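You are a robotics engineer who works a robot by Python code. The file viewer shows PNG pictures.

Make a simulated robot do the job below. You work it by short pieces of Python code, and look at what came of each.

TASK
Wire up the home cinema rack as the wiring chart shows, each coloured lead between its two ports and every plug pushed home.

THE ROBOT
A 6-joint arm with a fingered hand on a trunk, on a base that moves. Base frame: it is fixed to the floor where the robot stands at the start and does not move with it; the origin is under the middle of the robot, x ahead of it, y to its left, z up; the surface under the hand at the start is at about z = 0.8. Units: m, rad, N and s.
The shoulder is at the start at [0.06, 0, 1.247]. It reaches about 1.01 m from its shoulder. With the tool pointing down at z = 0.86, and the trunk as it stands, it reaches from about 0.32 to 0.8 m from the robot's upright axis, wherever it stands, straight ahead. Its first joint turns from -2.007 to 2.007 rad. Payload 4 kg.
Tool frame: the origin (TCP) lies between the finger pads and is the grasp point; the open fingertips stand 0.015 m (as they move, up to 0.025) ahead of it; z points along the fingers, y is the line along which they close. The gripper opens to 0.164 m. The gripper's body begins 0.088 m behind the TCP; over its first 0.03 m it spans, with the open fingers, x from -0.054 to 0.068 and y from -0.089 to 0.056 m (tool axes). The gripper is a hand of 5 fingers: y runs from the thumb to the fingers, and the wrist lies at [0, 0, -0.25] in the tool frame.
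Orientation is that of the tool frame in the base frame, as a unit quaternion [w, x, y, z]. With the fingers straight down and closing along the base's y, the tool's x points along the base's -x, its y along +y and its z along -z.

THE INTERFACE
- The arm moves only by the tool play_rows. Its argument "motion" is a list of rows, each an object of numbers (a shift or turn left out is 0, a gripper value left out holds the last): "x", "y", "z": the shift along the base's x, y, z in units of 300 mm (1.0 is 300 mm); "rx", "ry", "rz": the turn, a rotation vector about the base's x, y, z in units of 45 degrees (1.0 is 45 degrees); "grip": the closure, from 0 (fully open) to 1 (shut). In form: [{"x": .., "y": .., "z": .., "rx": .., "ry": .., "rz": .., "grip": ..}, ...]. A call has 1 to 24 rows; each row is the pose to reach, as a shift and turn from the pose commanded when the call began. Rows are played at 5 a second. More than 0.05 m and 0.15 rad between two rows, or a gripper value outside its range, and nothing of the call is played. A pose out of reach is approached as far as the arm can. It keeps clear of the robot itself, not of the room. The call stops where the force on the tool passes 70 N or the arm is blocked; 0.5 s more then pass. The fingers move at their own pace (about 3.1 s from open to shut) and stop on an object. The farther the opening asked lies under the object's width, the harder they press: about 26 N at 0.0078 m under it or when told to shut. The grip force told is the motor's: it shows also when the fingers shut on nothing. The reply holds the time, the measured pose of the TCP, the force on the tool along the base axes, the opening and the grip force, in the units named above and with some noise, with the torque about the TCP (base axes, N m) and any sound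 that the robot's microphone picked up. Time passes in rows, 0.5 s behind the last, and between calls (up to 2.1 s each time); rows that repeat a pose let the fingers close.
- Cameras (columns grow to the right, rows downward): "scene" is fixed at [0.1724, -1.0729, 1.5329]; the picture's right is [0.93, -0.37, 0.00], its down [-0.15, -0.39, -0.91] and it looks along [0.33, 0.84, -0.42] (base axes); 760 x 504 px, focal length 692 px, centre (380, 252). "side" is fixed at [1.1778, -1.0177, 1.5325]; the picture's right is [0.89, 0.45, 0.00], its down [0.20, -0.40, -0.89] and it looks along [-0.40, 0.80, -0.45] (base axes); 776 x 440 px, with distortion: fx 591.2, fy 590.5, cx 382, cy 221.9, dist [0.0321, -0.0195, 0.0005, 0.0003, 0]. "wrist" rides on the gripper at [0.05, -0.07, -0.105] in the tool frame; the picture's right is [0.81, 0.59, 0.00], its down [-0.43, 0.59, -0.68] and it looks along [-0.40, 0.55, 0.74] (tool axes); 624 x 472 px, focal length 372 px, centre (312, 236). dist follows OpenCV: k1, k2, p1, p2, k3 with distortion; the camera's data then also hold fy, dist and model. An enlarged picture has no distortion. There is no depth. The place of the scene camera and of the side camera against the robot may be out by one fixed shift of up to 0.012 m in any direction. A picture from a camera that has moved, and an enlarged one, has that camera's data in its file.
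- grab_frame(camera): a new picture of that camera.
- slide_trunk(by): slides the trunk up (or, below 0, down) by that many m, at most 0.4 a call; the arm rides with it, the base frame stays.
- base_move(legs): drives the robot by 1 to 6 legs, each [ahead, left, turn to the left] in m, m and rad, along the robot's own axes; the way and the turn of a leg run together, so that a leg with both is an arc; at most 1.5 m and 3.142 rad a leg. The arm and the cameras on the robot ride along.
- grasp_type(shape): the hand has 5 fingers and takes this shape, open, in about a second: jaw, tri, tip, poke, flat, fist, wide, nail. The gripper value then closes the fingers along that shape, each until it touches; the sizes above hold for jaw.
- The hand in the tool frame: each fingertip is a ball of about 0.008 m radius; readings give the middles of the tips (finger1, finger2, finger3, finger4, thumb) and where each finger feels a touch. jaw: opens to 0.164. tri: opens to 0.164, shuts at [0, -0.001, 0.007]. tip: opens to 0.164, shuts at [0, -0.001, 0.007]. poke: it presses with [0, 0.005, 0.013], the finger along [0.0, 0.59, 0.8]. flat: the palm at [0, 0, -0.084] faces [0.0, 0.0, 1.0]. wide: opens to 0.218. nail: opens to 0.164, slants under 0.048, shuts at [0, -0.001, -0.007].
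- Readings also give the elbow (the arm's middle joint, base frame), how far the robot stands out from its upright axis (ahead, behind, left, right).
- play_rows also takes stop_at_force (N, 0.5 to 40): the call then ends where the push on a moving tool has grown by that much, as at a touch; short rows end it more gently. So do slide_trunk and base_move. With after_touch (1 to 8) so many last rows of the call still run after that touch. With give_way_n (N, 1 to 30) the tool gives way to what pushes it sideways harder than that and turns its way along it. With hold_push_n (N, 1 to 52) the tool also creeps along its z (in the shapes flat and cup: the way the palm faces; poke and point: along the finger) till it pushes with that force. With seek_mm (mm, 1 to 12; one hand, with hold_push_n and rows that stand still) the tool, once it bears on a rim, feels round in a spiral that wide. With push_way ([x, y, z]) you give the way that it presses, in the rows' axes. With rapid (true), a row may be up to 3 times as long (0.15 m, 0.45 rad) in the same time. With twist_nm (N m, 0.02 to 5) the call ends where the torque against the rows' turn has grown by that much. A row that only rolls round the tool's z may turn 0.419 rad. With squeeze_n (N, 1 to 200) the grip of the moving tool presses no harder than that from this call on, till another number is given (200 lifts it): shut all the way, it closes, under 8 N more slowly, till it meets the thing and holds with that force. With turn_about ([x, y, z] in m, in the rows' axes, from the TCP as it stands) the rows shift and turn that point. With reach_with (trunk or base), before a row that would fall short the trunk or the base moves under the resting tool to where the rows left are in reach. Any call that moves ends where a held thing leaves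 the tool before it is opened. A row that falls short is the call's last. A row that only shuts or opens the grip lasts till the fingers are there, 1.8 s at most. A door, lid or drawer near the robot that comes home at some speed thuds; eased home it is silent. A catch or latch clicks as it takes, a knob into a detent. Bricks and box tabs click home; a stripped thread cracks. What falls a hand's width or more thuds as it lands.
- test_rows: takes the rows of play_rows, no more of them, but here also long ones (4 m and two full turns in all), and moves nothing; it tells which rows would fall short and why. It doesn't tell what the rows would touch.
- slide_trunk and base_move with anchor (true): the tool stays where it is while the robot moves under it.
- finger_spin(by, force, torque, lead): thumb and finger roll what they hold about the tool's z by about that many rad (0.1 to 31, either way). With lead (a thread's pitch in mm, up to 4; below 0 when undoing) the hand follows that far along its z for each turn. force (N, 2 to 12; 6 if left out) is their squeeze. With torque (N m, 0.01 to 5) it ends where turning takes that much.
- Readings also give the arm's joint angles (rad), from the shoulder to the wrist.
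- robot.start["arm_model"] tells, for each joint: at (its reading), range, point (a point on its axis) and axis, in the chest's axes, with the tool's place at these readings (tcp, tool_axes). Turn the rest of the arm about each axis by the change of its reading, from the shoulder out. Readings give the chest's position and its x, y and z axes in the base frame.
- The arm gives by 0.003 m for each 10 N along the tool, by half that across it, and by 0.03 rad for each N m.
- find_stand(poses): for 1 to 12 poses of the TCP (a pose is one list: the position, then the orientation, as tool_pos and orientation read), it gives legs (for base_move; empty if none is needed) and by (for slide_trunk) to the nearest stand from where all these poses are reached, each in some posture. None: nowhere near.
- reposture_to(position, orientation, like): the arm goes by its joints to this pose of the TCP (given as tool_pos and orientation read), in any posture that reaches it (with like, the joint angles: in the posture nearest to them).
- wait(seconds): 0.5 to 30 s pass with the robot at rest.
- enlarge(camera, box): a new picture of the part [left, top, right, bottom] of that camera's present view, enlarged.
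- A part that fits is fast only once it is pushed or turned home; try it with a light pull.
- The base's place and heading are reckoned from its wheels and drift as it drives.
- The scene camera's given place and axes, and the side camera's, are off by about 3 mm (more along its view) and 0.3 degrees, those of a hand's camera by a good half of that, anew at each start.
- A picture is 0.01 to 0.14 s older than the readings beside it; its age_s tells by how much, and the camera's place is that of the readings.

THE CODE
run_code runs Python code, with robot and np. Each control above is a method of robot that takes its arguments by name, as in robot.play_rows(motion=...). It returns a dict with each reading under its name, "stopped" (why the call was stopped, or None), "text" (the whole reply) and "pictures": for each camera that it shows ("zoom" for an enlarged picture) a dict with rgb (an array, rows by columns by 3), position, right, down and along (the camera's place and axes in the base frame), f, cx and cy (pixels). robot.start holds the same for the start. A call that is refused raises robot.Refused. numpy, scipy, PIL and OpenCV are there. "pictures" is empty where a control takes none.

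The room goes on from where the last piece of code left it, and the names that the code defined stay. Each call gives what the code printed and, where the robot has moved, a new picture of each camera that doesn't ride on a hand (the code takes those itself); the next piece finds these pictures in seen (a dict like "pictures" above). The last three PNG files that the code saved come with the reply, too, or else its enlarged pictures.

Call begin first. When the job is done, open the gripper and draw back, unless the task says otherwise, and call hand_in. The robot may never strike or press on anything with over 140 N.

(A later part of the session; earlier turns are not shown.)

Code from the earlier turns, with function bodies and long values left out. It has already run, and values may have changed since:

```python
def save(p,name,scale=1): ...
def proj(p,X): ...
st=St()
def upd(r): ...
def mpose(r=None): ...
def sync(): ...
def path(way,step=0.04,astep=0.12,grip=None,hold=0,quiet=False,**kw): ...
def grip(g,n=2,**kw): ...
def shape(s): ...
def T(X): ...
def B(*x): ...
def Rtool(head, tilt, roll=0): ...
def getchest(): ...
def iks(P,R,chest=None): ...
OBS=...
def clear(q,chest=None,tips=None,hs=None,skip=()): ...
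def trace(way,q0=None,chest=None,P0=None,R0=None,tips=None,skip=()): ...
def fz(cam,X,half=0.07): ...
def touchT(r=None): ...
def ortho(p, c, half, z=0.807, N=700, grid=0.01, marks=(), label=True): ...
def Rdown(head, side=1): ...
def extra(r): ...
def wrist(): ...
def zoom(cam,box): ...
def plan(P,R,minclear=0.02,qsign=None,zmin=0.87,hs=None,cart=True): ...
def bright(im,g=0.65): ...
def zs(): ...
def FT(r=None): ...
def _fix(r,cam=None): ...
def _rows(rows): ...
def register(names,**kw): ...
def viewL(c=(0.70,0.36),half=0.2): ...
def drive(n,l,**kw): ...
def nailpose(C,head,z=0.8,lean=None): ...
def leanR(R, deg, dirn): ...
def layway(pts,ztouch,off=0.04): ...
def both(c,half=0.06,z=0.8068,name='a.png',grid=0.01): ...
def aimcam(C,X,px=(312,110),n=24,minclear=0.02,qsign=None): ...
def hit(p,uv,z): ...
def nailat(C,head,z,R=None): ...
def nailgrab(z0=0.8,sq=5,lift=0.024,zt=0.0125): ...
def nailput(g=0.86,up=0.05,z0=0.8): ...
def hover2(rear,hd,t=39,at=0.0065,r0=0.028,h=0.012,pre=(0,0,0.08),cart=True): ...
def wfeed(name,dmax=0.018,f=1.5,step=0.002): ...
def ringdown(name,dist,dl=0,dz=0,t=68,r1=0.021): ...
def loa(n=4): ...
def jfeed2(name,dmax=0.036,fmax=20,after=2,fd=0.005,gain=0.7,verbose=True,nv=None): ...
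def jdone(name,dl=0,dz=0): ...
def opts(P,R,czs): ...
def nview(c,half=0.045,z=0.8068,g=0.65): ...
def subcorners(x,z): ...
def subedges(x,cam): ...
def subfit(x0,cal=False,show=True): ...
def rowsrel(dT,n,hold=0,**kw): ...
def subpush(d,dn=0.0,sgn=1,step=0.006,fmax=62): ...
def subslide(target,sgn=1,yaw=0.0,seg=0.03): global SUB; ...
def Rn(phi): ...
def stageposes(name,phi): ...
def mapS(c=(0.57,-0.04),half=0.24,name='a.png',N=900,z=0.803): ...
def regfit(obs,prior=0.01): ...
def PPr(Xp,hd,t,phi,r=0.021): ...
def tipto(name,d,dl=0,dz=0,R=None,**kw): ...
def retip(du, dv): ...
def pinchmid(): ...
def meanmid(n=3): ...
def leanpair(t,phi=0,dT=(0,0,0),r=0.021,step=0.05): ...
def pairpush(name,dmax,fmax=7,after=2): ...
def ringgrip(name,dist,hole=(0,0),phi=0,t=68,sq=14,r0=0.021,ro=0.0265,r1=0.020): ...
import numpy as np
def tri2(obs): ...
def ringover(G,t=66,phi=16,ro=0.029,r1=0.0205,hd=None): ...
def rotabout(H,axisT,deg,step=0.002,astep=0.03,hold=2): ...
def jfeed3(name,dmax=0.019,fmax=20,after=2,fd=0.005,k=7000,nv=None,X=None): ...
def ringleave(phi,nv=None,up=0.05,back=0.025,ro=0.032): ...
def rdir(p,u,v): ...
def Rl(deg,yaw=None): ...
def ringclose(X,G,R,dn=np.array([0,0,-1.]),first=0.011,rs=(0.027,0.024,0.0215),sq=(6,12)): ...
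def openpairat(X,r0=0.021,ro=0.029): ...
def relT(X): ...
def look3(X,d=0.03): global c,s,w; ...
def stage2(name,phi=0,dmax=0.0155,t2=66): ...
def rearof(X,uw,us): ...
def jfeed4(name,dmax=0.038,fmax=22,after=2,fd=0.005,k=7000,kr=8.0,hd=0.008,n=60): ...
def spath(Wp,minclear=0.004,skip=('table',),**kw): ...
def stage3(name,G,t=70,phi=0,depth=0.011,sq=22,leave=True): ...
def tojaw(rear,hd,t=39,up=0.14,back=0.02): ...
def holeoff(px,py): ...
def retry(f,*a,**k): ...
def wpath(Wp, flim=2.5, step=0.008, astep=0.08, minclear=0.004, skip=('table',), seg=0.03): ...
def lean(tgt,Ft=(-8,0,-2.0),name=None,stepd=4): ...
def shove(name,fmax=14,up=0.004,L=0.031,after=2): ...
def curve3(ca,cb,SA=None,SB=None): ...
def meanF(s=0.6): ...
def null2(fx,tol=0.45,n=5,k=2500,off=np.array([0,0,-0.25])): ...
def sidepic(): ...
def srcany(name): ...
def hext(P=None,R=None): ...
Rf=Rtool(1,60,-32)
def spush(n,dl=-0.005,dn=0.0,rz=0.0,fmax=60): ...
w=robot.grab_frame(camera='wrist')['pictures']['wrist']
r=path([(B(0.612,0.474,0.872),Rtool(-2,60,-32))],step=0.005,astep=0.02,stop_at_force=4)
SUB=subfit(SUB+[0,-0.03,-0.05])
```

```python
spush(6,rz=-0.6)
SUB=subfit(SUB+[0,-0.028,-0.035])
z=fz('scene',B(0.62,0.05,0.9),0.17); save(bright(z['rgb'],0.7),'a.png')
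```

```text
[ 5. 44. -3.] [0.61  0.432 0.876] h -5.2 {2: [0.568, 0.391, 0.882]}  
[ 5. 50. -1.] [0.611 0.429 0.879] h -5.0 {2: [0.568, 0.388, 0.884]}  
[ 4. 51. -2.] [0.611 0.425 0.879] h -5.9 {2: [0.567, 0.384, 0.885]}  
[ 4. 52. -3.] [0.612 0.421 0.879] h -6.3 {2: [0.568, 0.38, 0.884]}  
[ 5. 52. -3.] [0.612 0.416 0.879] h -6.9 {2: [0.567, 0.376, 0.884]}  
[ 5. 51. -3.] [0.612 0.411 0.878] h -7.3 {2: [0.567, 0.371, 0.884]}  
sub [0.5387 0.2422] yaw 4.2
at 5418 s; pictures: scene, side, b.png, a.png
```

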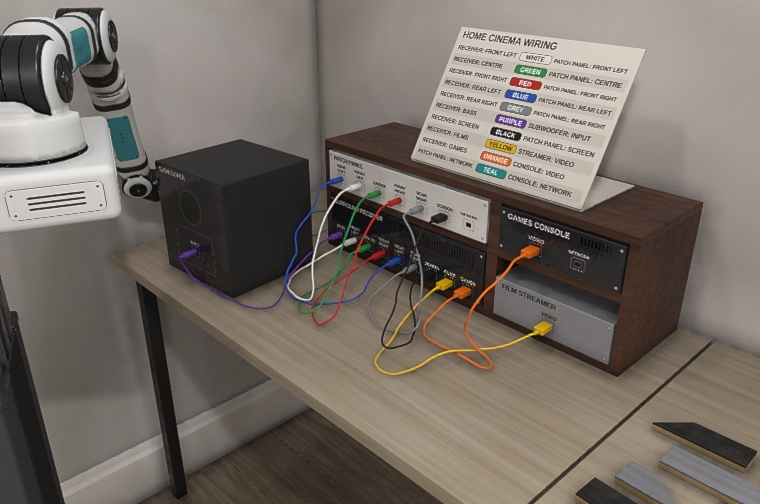

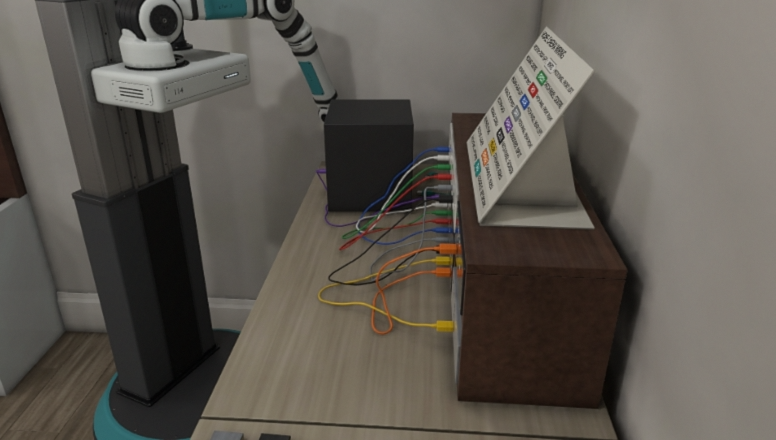

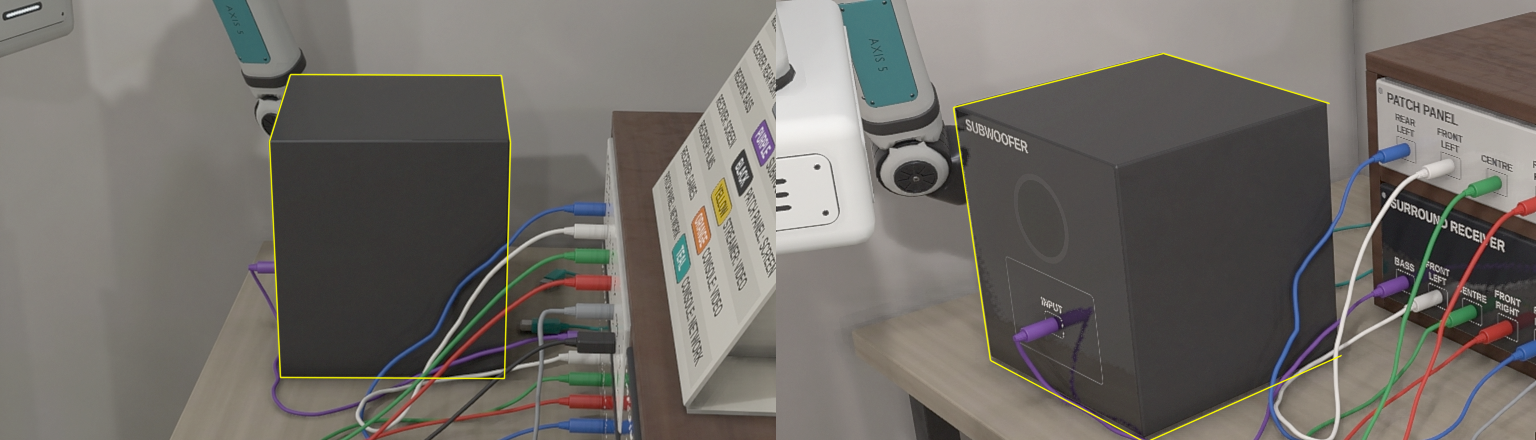

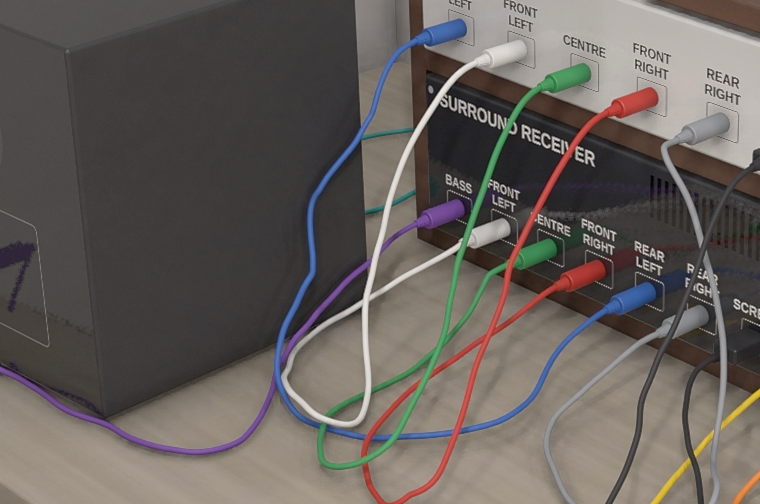

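```python
spush(6,rz=-0.3,dn=0.0005)
SUB=subfit(SUB+[0,-0.028,-0.035])
z=fz('scene',B(0.62,0.05,0.9),0.17); save(bright(z['rgb'],0.7),'a.png'); print(np.round(st.r['joint angles'],2),st.r['robot x, y, heading'])
```

```text
[ 5. 52. -2.] [0.612 0.405 0.878] h -7.9 {2: [0.566, 0.366, 0.883]}  
[ 3. 51. -2.] [0.613 0.4   0.879] h -8.0 {2: [0.568, 0.361, 0.885]}  
[ 4. 53. -1.] [0.612 0.396 0.879] h -8.5 {2: [0.567, 0.356, 0.885]}  
[ 2. 52.  0.] [0.614 0.39  0.878] h -9.1 {2: [0.568, 0.352, 0.885]}  
[ 2. 52. -2.] [0.614 0.385 0.879] h -9.8 {2: [0.567, 0.346, 0.884]}  
[ 3. 50. -2.] [0.615 0.381 0.878] h -10.1 {2: [0.569, 0.344, 0.884]}  
sub [0.5363 0.2151] yaw 1.7
[-1.28  1.4   0.    1.33  1.34 -0.9   2.13] [0.001, -0.0004, -0.011]
at 5424 s; pictures: scene, side, b.png, a.png
```

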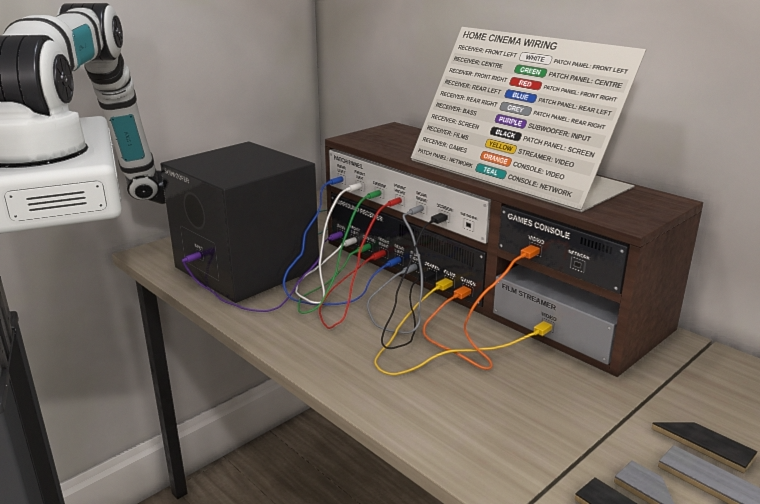

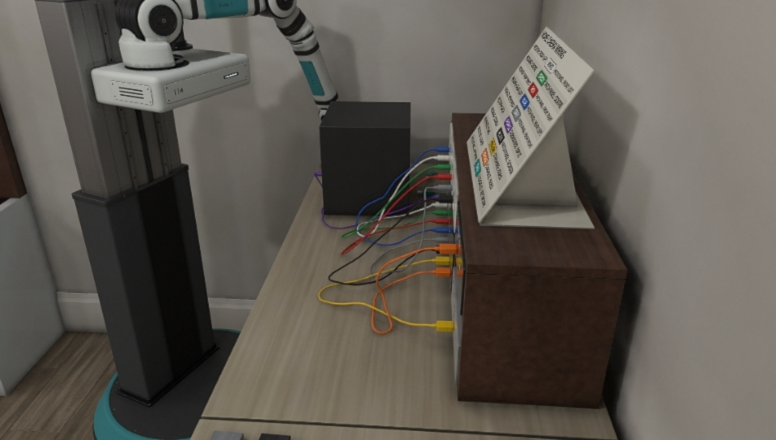

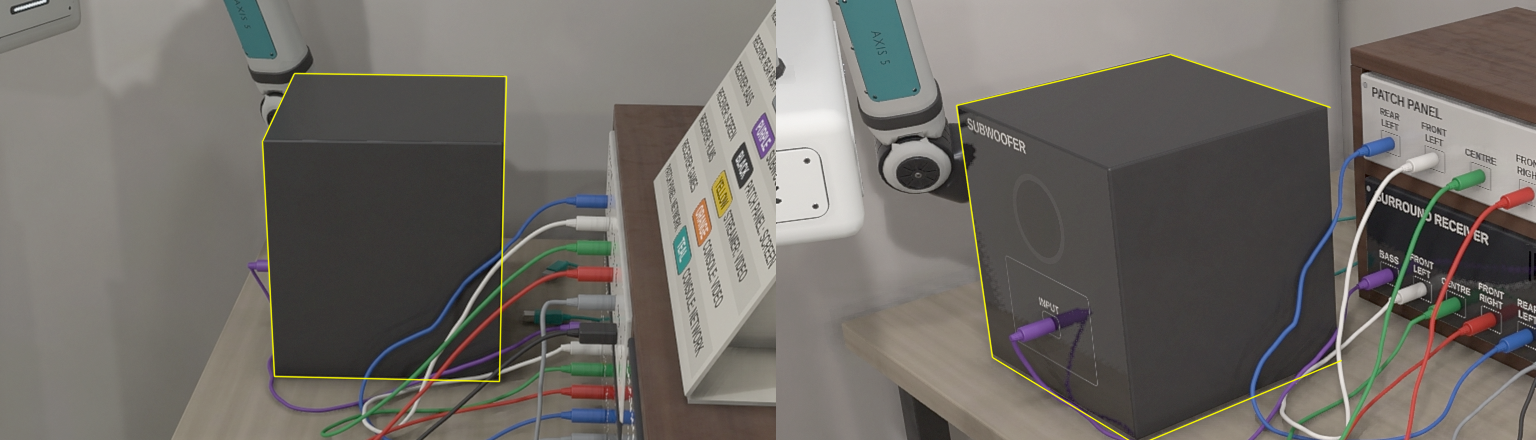

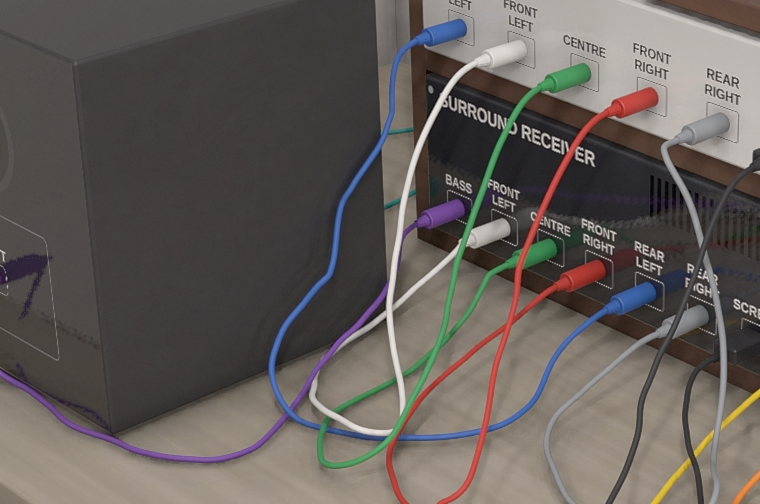

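```python
r=rowsrel(np.array([0,0.030,0]),6,hold=1); print(FT().round(1)); r=rowsrel(np.array([-0.017,0,0]),3); r=rowsrel(np.array([0,-0.015,0]),5)
spush(8,dn=0.0008)
SUB=subfit(SUB+[0,-0.025,-0.01])
z=fz('scene',B(0.62,0.05,0.9),0.17); save(bright(z['rgb'],0.7),'a.png'); print(np.round(st.r['joint angles'],2),st.r['robot x, y, heading'])
```

```text
[-0.9  8.2  3.6]
[ 4. 23. -4.] [0.6   0.38  0.874] h -9.2 {2: [0.555, 0.343, 0.88]}  
[ 2. 35. -7.] [0.6   0.378 0.875] h -9.6 {2: [0.554, 0.341, 0.88]}  
[ 5. 45. -9.] [0.602 0.377 0.876] h -10.7 {1: [0.604, 0.345, 0.898], 2: [0.538, 0.343, 0.89]}  
[ 2. 47. -5.] [0.6   0.373 0.876] h -10.0 {2: [0.553, 0.336, 0.88]}  
[ 2. 49. -4.] [0.6   0.371 0.877] h -9.6 {2: [0.552, 0.333, 0.881]}  
[ 1. 48. -5.] [0.6   0.364 0.878] h -9.8 {2: [0.553, 0.324, 0.882]}  
[-1. 47. -5.] [0.602 0.359 0.877] h -9.8 {2: [0.554, 0.319, 0.883]}  
[-6. 45. -1.] [0.602 0.352 0.876] h -9.9 {2: [0.556, 0.313, 0.881]}  
sub [0.5353 0.1871] yaw 0.1
[-1.27  1.37  0.    1.44  1.26 -0.92  2.24] [0.001, -0.0005, -0.011]
at 5437 s; pictures: scene, side, b.png, a.png
```

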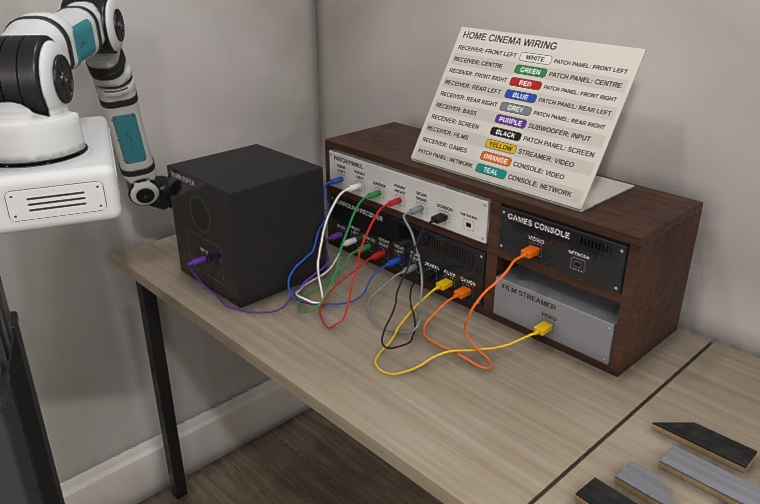

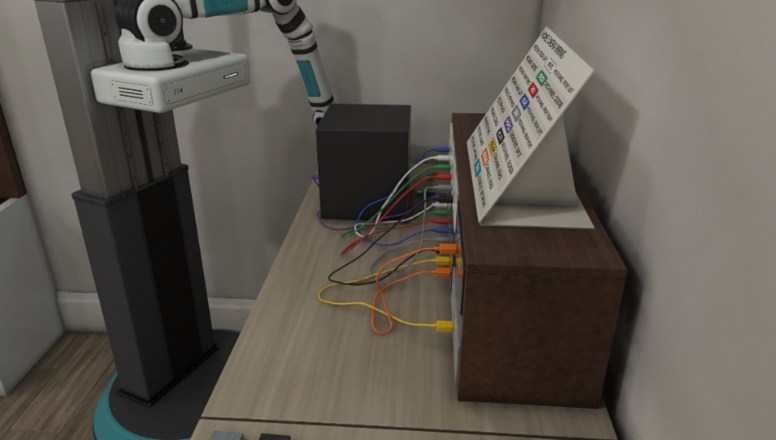

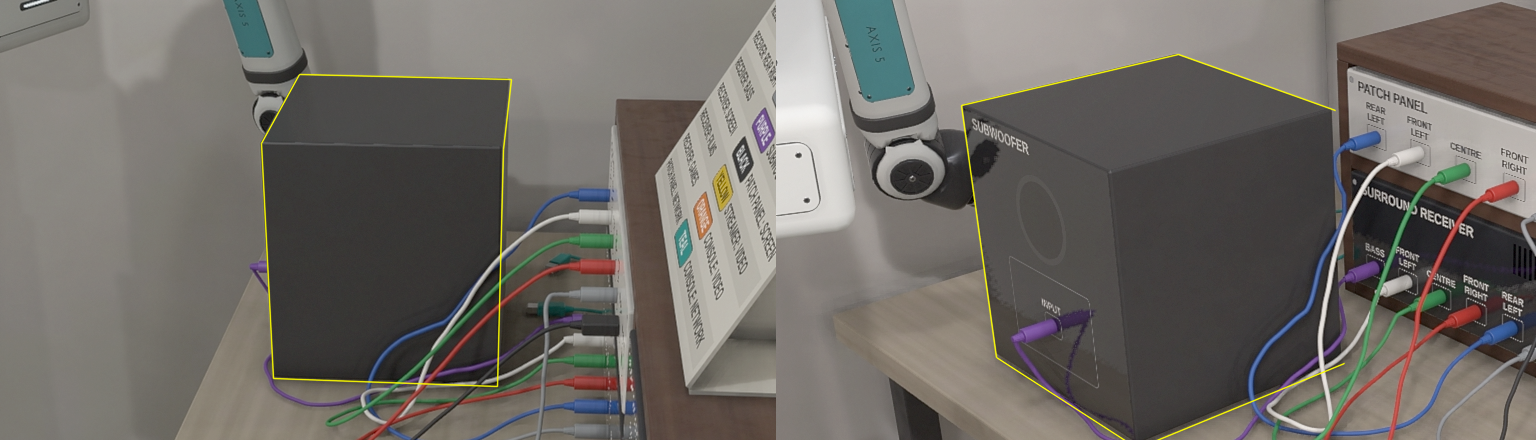

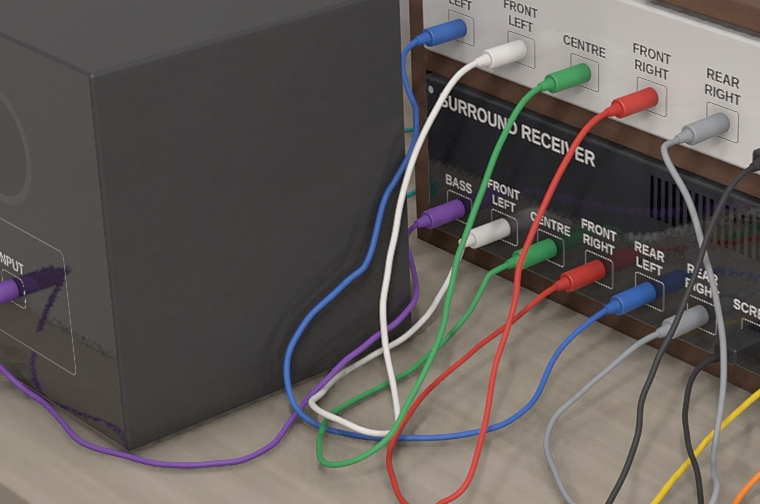

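```python
spush(4,dn=0.0008)
r=rowsrel(np.array([0,0.05,0]),8,hold=2); sync(); print(FT().round(1),T(st.P).round(3))
SUB=subfit(SUB+[0,-0.02,0])
z=fz('scene',B(0.58,0.05,0.88),0.22); save(bright(z['rgb'],0.7),'a.png'); print(np.round(st.r['joint angles'],2),st.r['robot x, y, heading'])
```

```text
[-2. 51. -5.] [0.602 0.349 0.877] h -10.2 {2: [0.555, 0.312, 0.882]}  
[-2. 50. -3.] [0.603 0.345 0.878] h -10.2 {2: [0.557, 0.305, 0.884]}  
[-7. 49.  2.] [0.604 0.338 0.876] h -10.2 {2: [0.558, 0.3, 0.881]}  
[-1. 50. -2.] [0.605 0.334 0.877] h -10.0 {2: [0.557, 0.296, 0.881]}  
[0.2 0.3 0.4] [0.606 0.365 0.872]
sub [0.535  0.1701] yaw -1.3
[-1.27  1.4   0.    1.4   1.23 -0.9   2.21] [0.001, -0.0005, -0.011]
at 5444 s; pictures: scene, side, b.png, a.png
```

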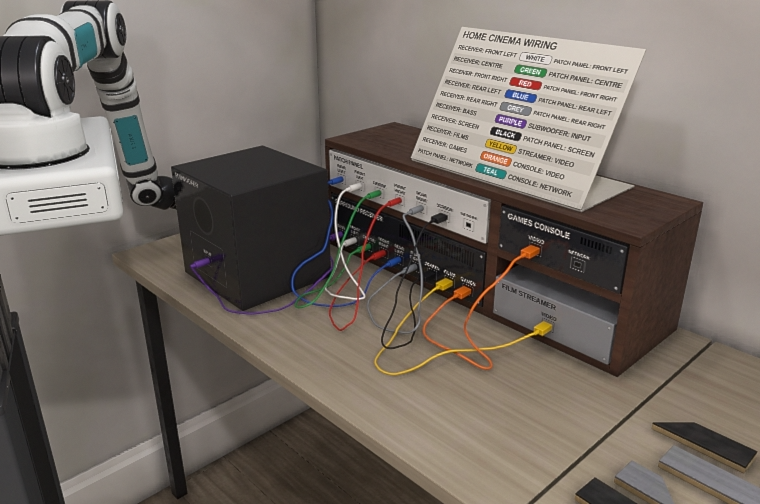

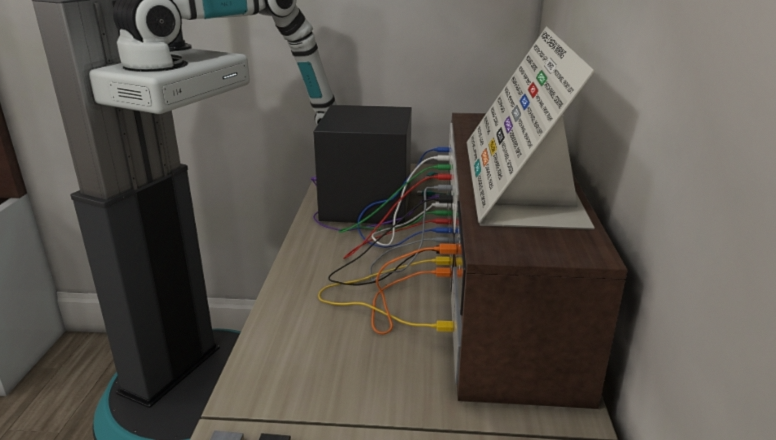

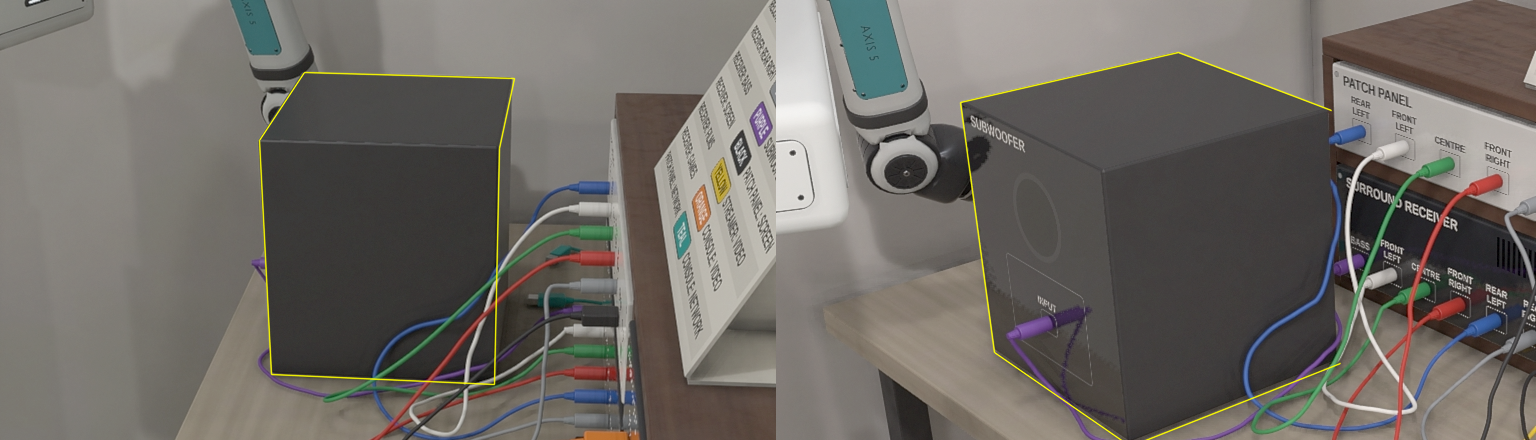

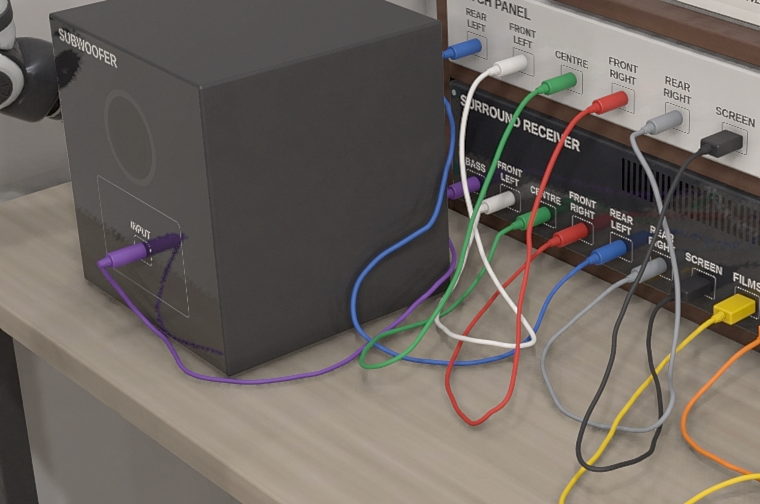

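```python
OBS['pl_INPUT']=([0.372,0.164,0.872],[0.416,0.182,0.886])
spath([(B(0.60,0.40,0.89),Rtool(-5,58,-32)),(B(0.63,0.39,1.08),Rtool(-5,50,-32))],step=0.02)
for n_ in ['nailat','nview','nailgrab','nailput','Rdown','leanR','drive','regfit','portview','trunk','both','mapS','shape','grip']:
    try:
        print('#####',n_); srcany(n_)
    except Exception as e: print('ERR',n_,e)
w=robot.grab_frame(camera='wrist')['pictures']['wrist']; save(bright(w['rgb'],0.7),'a.png')
```

```text
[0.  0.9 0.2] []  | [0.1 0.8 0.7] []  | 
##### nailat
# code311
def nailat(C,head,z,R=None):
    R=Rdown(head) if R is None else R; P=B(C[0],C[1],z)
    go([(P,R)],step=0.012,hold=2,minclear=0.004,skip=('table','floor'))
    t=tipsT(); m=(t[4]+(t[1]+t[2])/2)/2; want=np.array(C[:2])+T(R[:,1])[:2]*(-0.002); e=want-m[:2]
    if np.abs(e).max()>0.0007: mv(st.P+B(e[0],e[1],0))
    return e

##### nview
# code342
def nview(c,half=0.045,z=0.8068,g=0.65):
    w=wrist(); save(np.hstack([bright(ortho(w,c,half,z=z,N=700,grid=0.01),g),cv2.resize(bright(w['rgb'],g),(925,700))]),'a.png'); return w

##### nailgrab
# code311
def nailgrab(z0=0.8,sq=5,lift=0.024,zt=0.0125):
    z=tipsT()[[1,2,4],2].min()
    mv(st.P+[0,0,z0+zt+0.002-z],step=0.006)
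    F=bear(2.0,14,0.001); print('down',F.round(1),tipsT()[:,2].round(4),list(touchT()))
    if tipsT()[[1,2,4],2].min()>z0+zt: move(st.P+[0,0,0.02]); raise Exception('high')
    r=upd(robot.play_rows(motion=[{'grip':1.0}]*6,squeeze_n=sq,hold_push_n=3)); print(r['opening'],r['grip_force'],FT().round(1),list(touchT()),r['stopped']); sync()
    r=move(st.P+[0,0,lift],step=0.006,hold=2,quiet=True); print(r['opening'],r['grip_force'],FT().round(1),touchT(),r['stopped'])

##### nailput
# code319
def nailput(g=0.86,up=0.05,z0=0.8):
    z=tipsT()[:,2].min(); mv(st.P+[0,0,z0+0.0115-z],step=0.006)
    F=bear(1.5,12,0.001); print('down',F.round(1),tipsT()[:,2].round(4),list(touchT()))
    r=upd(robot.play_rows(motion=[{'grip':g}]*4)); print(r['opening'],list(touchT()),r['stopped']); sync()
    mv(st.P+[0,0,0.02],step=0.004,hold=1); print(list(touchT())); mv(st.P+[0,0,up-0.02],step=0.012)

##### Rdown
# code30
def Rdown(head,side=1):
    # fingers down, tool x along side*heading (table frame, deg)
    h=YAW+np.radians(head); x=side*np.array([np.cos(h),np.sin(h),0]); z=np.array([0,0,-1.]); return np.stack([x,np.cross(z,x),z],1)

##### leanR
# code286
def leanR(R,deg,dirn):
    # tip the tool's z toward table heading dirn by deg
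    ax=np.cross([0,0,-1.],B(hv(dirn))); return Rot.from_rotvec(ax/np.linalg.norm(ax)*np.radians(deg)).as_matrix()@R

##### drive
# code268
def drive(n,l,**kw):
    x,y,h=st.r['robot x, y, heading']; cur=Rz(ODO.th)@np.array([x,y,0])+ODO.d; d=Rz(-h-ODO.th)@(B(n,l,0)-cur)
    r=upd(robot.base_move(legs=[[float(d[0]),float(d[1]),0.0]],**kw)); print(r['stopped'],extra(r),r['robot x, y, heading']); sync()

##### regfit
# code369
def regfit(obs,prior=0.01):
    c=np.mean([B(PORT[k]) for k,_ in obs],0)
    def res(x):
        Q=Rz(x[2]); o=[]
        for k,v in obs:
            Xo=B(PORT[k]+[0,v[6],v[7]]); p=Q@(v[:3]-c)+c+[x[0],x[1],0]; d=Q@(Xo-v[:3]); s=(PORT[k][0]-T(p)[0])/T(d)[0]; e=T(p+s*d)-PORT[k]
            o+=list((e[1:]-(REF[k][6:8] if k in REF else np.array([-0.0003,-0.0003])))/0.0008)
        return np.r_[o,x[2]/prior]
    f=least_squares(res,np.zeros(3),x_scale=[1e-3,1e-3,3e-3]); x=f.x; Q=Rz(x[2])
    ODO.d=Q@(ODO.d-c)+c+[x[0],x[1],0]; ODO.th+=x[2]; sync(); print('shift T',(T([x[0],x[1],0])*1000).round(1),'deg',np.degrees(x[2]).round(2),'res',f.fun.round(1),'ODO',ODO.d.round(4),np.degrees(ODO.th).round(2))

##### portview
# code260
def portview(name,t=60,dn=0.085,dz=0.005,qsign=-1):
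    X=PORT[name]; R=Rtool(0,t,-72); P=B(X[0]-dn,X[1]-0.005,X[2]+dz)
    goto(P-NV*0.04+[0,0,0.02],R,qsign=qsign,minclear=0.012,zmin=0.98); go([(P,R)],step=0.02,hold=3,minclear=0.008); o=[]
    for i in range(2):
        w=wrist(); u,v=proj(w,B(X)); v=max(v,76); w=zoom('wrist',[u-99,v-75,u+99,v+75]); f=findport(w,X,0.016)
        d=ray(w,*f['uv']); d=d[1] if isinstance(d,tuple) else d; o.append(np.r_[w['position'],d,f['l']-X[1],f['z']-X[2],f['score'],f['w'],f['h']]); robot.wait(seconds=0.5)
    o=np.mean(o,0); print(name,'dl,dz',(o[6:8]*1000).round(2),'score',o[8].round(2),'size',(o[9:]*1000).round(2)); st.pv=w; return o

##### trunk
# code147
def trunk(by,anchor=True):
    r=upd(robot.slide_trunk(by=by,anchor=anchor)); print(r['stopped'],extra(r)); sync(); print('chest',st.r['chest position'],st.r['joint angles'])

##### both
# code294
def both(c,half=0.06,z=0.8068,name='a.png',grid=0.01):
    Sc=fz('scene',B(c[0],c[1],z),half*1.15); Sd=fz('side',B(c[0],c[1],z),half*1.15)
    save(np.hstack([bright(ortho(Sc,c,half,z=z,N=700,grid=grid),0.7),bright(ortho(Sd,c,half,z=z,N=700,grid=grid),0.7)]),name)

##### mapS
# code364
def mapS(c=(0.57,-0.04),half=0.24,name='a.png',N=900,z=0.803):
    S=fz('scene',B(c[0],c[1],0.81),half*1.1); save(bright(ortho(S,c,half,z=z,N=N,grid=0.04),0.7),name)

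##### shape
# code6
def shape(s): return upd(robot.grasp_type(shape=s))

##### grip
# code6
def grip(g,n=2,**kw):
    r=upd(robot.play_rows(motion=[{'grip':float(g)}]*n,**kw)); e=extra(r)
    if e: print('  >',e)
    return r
at 5447 s; pictures: scene, side, a.png
```

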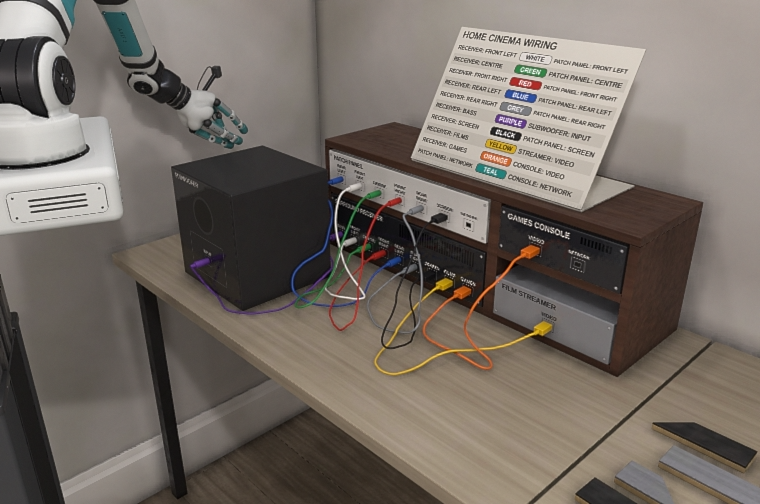

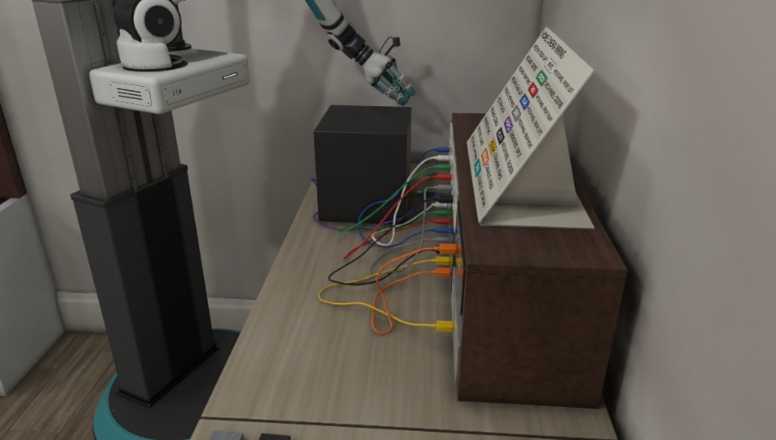

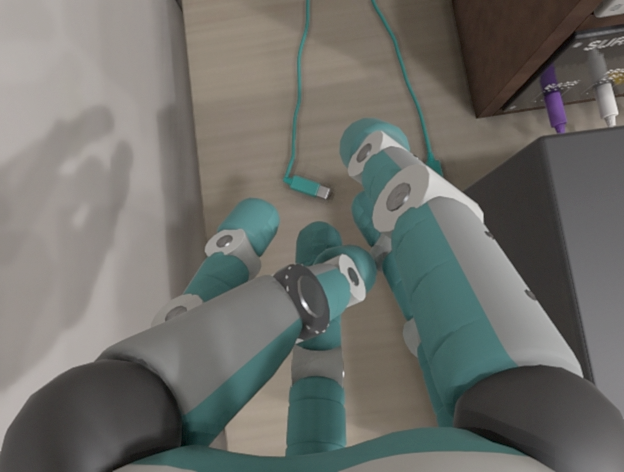

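```python
w=wrist(); save(bright(ortho(w,(0.76,0.35),0.13,z=0.81,N=800,grid=0.02),0.7),'a.png')
u,v=proj(w,B(0.715,0.39,0.81)); z=zoom('wrist',[u-52,v-39,u+52,v+39]); save(bright(z['rgb'],0.7),'b.png')
shape('nail'); grip(0.85,2,squeeze_n=200); sync(); print(st.r['fingertips'],st.r['opening'])
for hd in (245,225,65,45):
    print(hd); opts(B(0.715,0.39,0.812),Rdown(hd),[1.34,1.25])
```

```text
[[0.111, -0.0359, -0.0096], [0.0108, 0.0159, -0.0079], [-0.0112, 0.0162, -0.0081], [-0.1129, -0.0376, -0.0114], [0.0001, -0.0199, -0.0084]] 0.0243
245
1.34 []
1.25 []
225
1.34 []
1.25 []
65
1.34 []
1.25 []
45
1.34 []
1.25 []
at 5452 s; pictures: scene, side, a.png, b.png
```

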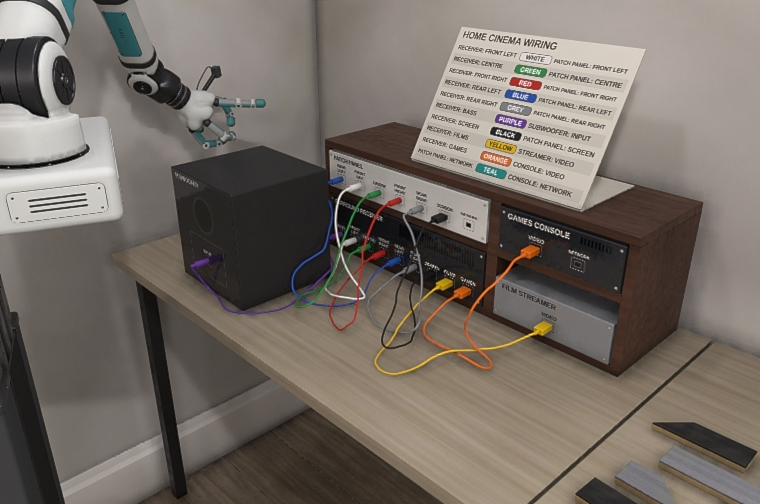

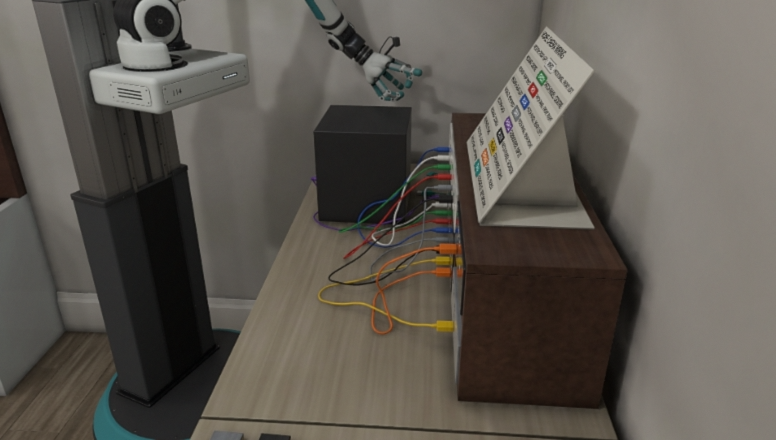

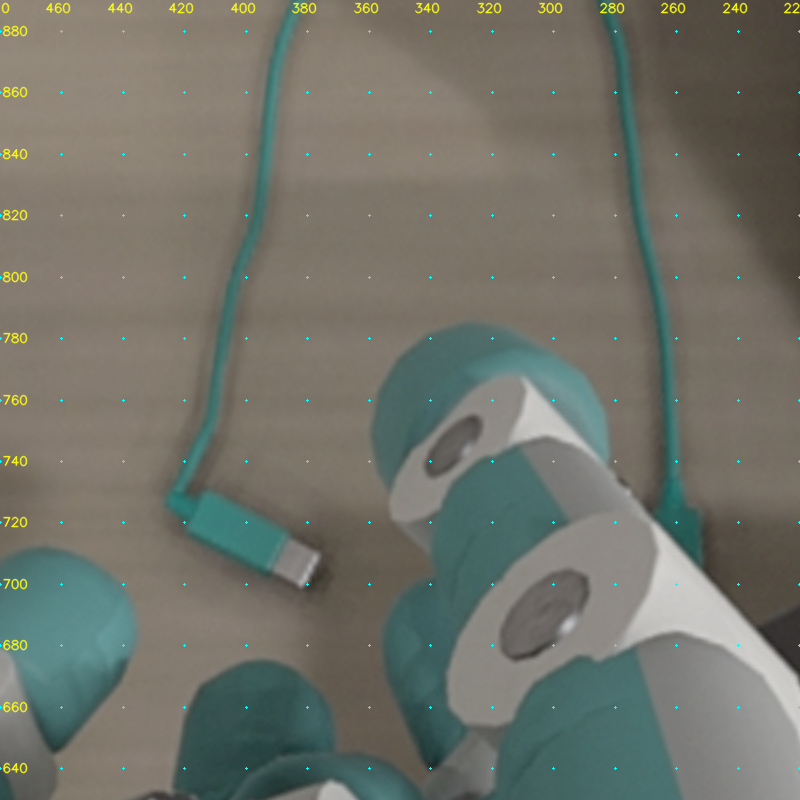

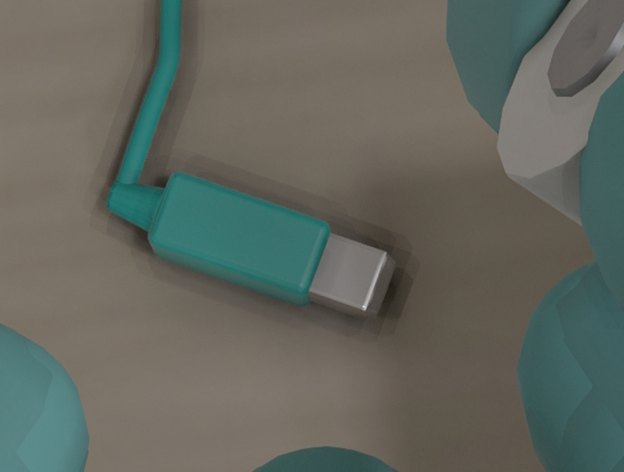

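```python
def zz(X,hw=52):
    w=wrist(); u,v=proj(w,B(X)); u=np.clip(u,hw+1,623-hw); v=np.clip(v,hw*0.757+1,471-hw*0.757); return zoom('wrist',[u-hw,v-hw*0.756,u+hw,v+hw*0.756])
XA=np.array([0.715,0.40,0.81]); XB=np.array([0.71,0.26,0.81])
A1=zz(XA); B1=zz(XB); w=wrist()
spath([(B(0.70,0.36,1.08),Rtool(-10,45,-32))],step=0.02,hold=2)
A2=zz(XA); B2=zz(XB)
save(np.vstack([np.hstack([bright(A1['rgb'],0.7),bright(B1['rgb'],0.7)]),np.hstack([bright(A2['rgb'],0.7),bright(B2['rgb'],0.7)])]),'a.png'); save(bright(wrist()['rgb'],0.7),'b.png')
print(T(A1['position']).round(3),T(A2['position']).round(3))
```

```text
[ 0.2  0.4 -0.3] []  | 
[0.607 0.388 1.213] [0.69  0.357 1.215]
at 5453 s; pictures: scene, side, a.png, b.png
```

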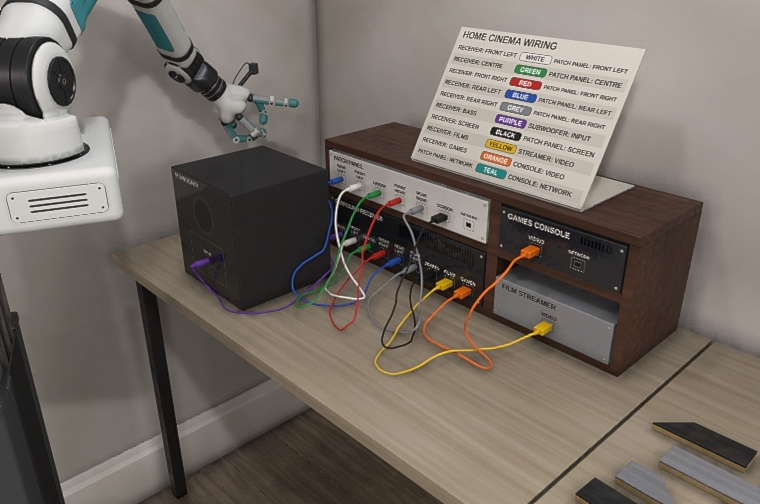

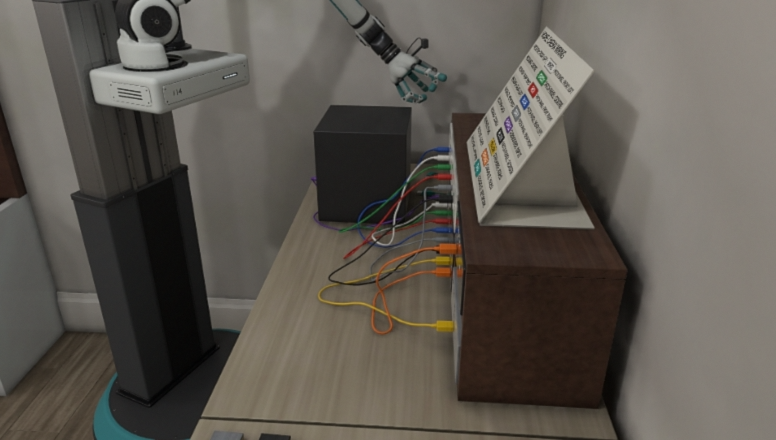

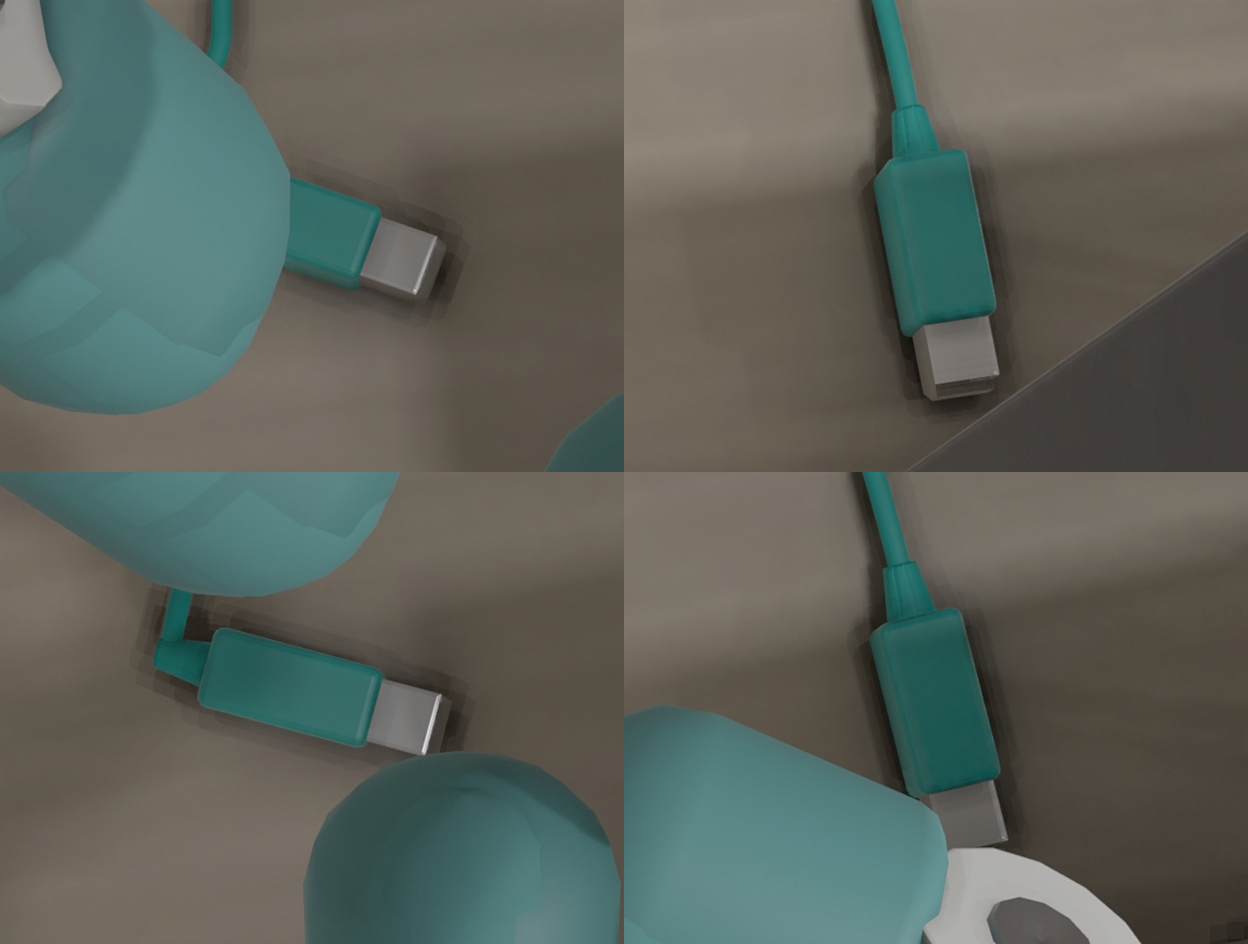

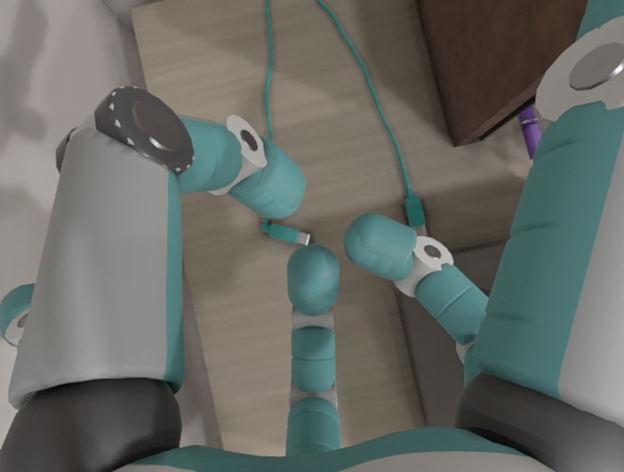

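```python
c0=getchest(); print(c0[0],T(c0[0]))
def optsb(P,R,nl,cz=1.34,hs=None):
    ch=(B(nl[0],nl[1],cz),c0[1])
    return [(m,q.round(2).tolist(),{k:v for k,v in clear(q,chest=ch,skip=('table',)).items() if v[0]<0.06}) for m,q in iks(P,R,ch) if m>0]
CA=(0.716,0.402)
for nl in ((0.10,0.08),(0.12,0.12)):
    for hd in (243,63):
        print(nl,hd,optsb(B(CA[0],CA[1],0.812),Rdown(hd),nl))
for R_,nm in ((Rdown(243),'down'),(Rtool(20,50,0),'t50'),(Rtool(20,80,0),'t80')):
    for z in (1.5,1.65,1.8): print(nm,z,optsb(B(0.6,0.3,z),R_,(0.1,0.08),1.45))
```

```text
[0.0036 0.0032 1.3416] [0.0045 0.0017 1.3416]
(0.1, 0.08) 243 [(0.66, [-0.93, 1.49, 0.0, 0.9, 0.0, 0.75, -2.12], {'sub': (0.031, 'tip')})]
(0.1, 0.08) 63 [(0.66, [-0.93, 1.49, 0.0, 0.9, 0.0, 0.75, 1.02], {'sub': (0.01, 'tip'), 'lwall': (0.029, 'tip')})]
(0.12, 0.12) 243 [(0.79, [-0.89, 1.38, 0.0, 1.13, 0.0, 0.63, -2.16], {'sub': (0.033, 'tip')})]
(0.12, 0.12) 63 [(0.79, [-0.89, 1.38, 0.0, 1.13, 0.0, 0.63, 0.98], {'sub': (0.01, 'tip'), 'lwall': (0.029, 'tip')})]
down 1.5 [(0.04, [-0.88, 0.19, 0.0, 1.58, 0.0, 1.38, -2.17], {})]
down 1.65 []
down 1.8 []
t50 1.5 [(0.03, [-0.97, -0.29, 0.0, 2.3, 2.53, -0.32, 0.75], {}), (0.03, [-0.97, -0.29, 0.0, 2.3, -0.62, 0.32, -2.39], {})]
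t50 1.65 []
t50 1.8 [(0.05, [-0.97, -0.26, 0.0, 1.52, -0.22, 1.03, -2.87], {})]
t80 1.5 []
t80 1.65 []
t80 1.8 []
at 5453 s; pictures: none, as the robot has not moved
```

```python
print([ (j['range']) for j in robot.start['arm_model']['joints']] if 'joints' in robot.start['arm_model'] else robot.start['arm_model'])
nl=(0.1,0.08); bear_=np.degrees(np.arctan2(CA[1]-nl[1],CA[0]-nl[0])); print(bear_)
for cz in (1.34,1.45):
  for z in (1.5,1.6,1.7,1.8):
    o=[]
    for rad in (0.5,0.6,0.7):
        for t in (0,20,40,60,80):
            P=B(nl[0]+rad*np.cos(np.radians(bear_)),nl[1]+rad*np.sin(np.radians(bear_)),z); R_=leanR(Rdown(243),t,bear_)
            s=[x for x in optsb(P,R_,nl,cz) if abs(x[1][4])<0.5]
            if s and s[0][0]>0.1: o.append((rad,t,s[0][0]))
    print(cz,z,o)
```

```text
{'at': [-0.82537, 0.10297, 0.0, 2.04867, 0.00052, 0.98943, -0.74578], 'range': [[-1.95477, 1.95477], [-0.31416, 2.70526], [0.0, 0.0], [0.03491, 2.56563], [-2.86234, 2.86234], [-1.41372, 1.41372], [-3.00197, 3.00197]], 'point': [[0.0594, -0.0021, -0.0996], [0.0593, -0.0023, 0.0004], [0.0666, 0.0055, 0.1056], [0.11, 0.0522, 0.3474], [0.1979, 0.1475, 0.3092], [0.3539, 0.3166, 0.1588], [0.3539, 0.3168, 0.0888]], 'axis': [[0.0006, 0.0018, -1.0], [-0.7347, 0.6783, 0.0008], [0.0, 0.0, 0.0], [-0.7347, 0.6783, 0.0008], [0.5675, 0.6153, -0.5472], [-0.7345, 0.6786, 0.0013], [0.0006, 0.0026, -1.0]], 'slides': [False, False, False, False, False, False, False], 'tcp': [0.354, 0.3172, -0.0912], 'tool_axes': [[-1.0, 0.0, -0.0006], [0.0, 1.0, 0.0026], [0.0006, 0.0026, -1.0]]}
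27.597295868643723
1.34 1.5 [(0.5, 20, 0.14), (0.6, 20, 0.17), (0.6, 40, 0.2), (0.7, 40, 0.48), (0.7, 60, 0.34), (0.7, 80, 0.32)]
1.34 1.6 [(0.6, 40, 0.23), (0.7, 40, 0.35), (0.7, 60, 0.33)]
1.34 1.7 [(0.6, 40, 0.12), (0.6, 60, 0.11), (0.7, 60, 0.39)]
1.34 1.8 [(0.6, 60, 0.24), (0.7, 60, 0.3), (0.7, 80, 0.32)]
1.45 1.5 [(0.5, 20, 0.15), (0.6, 20, 0.43), (0.6, 40, 0.25), (0.6, 80, 0.12), (0.7, 20, 0.35), (0.7, 40, 0.52), (0.7, 80, 0.41)]
1.45 1.6 [(0.5, 20, 0.13), (0.6, 20, 0.19), (0.6, 40, 0.2), (0.7, 40, 0.48), (0.7, 60, 0.34), (0.7, 80, 0.33)]
1.45 1.7 [(0.6, 40, 0.23), (0.7, 40, 0.37), (0.7, 60, 0.33)]
1.45 1.8 [(0.6, 40, 0.15), (0.7, 60, 0.38)]
at 5453 s; pictures: none, as the robot has not moved
```

```python
spath([(B(0.62,0.30,1.16),Rtool(0,45,-32)),(B(0.58,0.2,1.2),Rtool(5,40,-32))],step=0.03)
drive(0.10,0.08)
print(T(st.P).round(3),np.round(st.r['joint angles'],2),T(getchest()[0]).round(3))
grip(0.86,2,squeeze_n=200); sync()
way,q=plan(B(0.716,0.38,1.16),Rdown(243),0.02,1,1.12,cart=False); print(len(way),q.round(2),[T(p).round(2).tolist() for p,_ in way][::3])
```

```text
[-0.  -0.6  0. ] []  | [-0.4 -0.6 -0.1] []  | 
None [] [0.0651, 0.1109, -0.014]
[0.681 0.281 1.2  ] [-0.9   0.25  0.    2.19  1.75 -0.28  1.16] [0.103 0.083 1.342]
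29 [-0.9   0.76  0.    1.31 -0.    1.07 -2.15] [[0.67, 0.29, 1.22], [0.65, 0.31, 1.25], [0.63, 0.33, 1.27], [0.62, 0.35, 1.29], [0.62, 0.38, 1.31], [0.61, 0.42, 1.32], [0.61, 0.44, 1.31], [0.62, 0.44, 1.28], [0.65, 0.42, 1.24], [0.7, 0.38, 1.19]]
at 5459 s; pictures: scene, side
```

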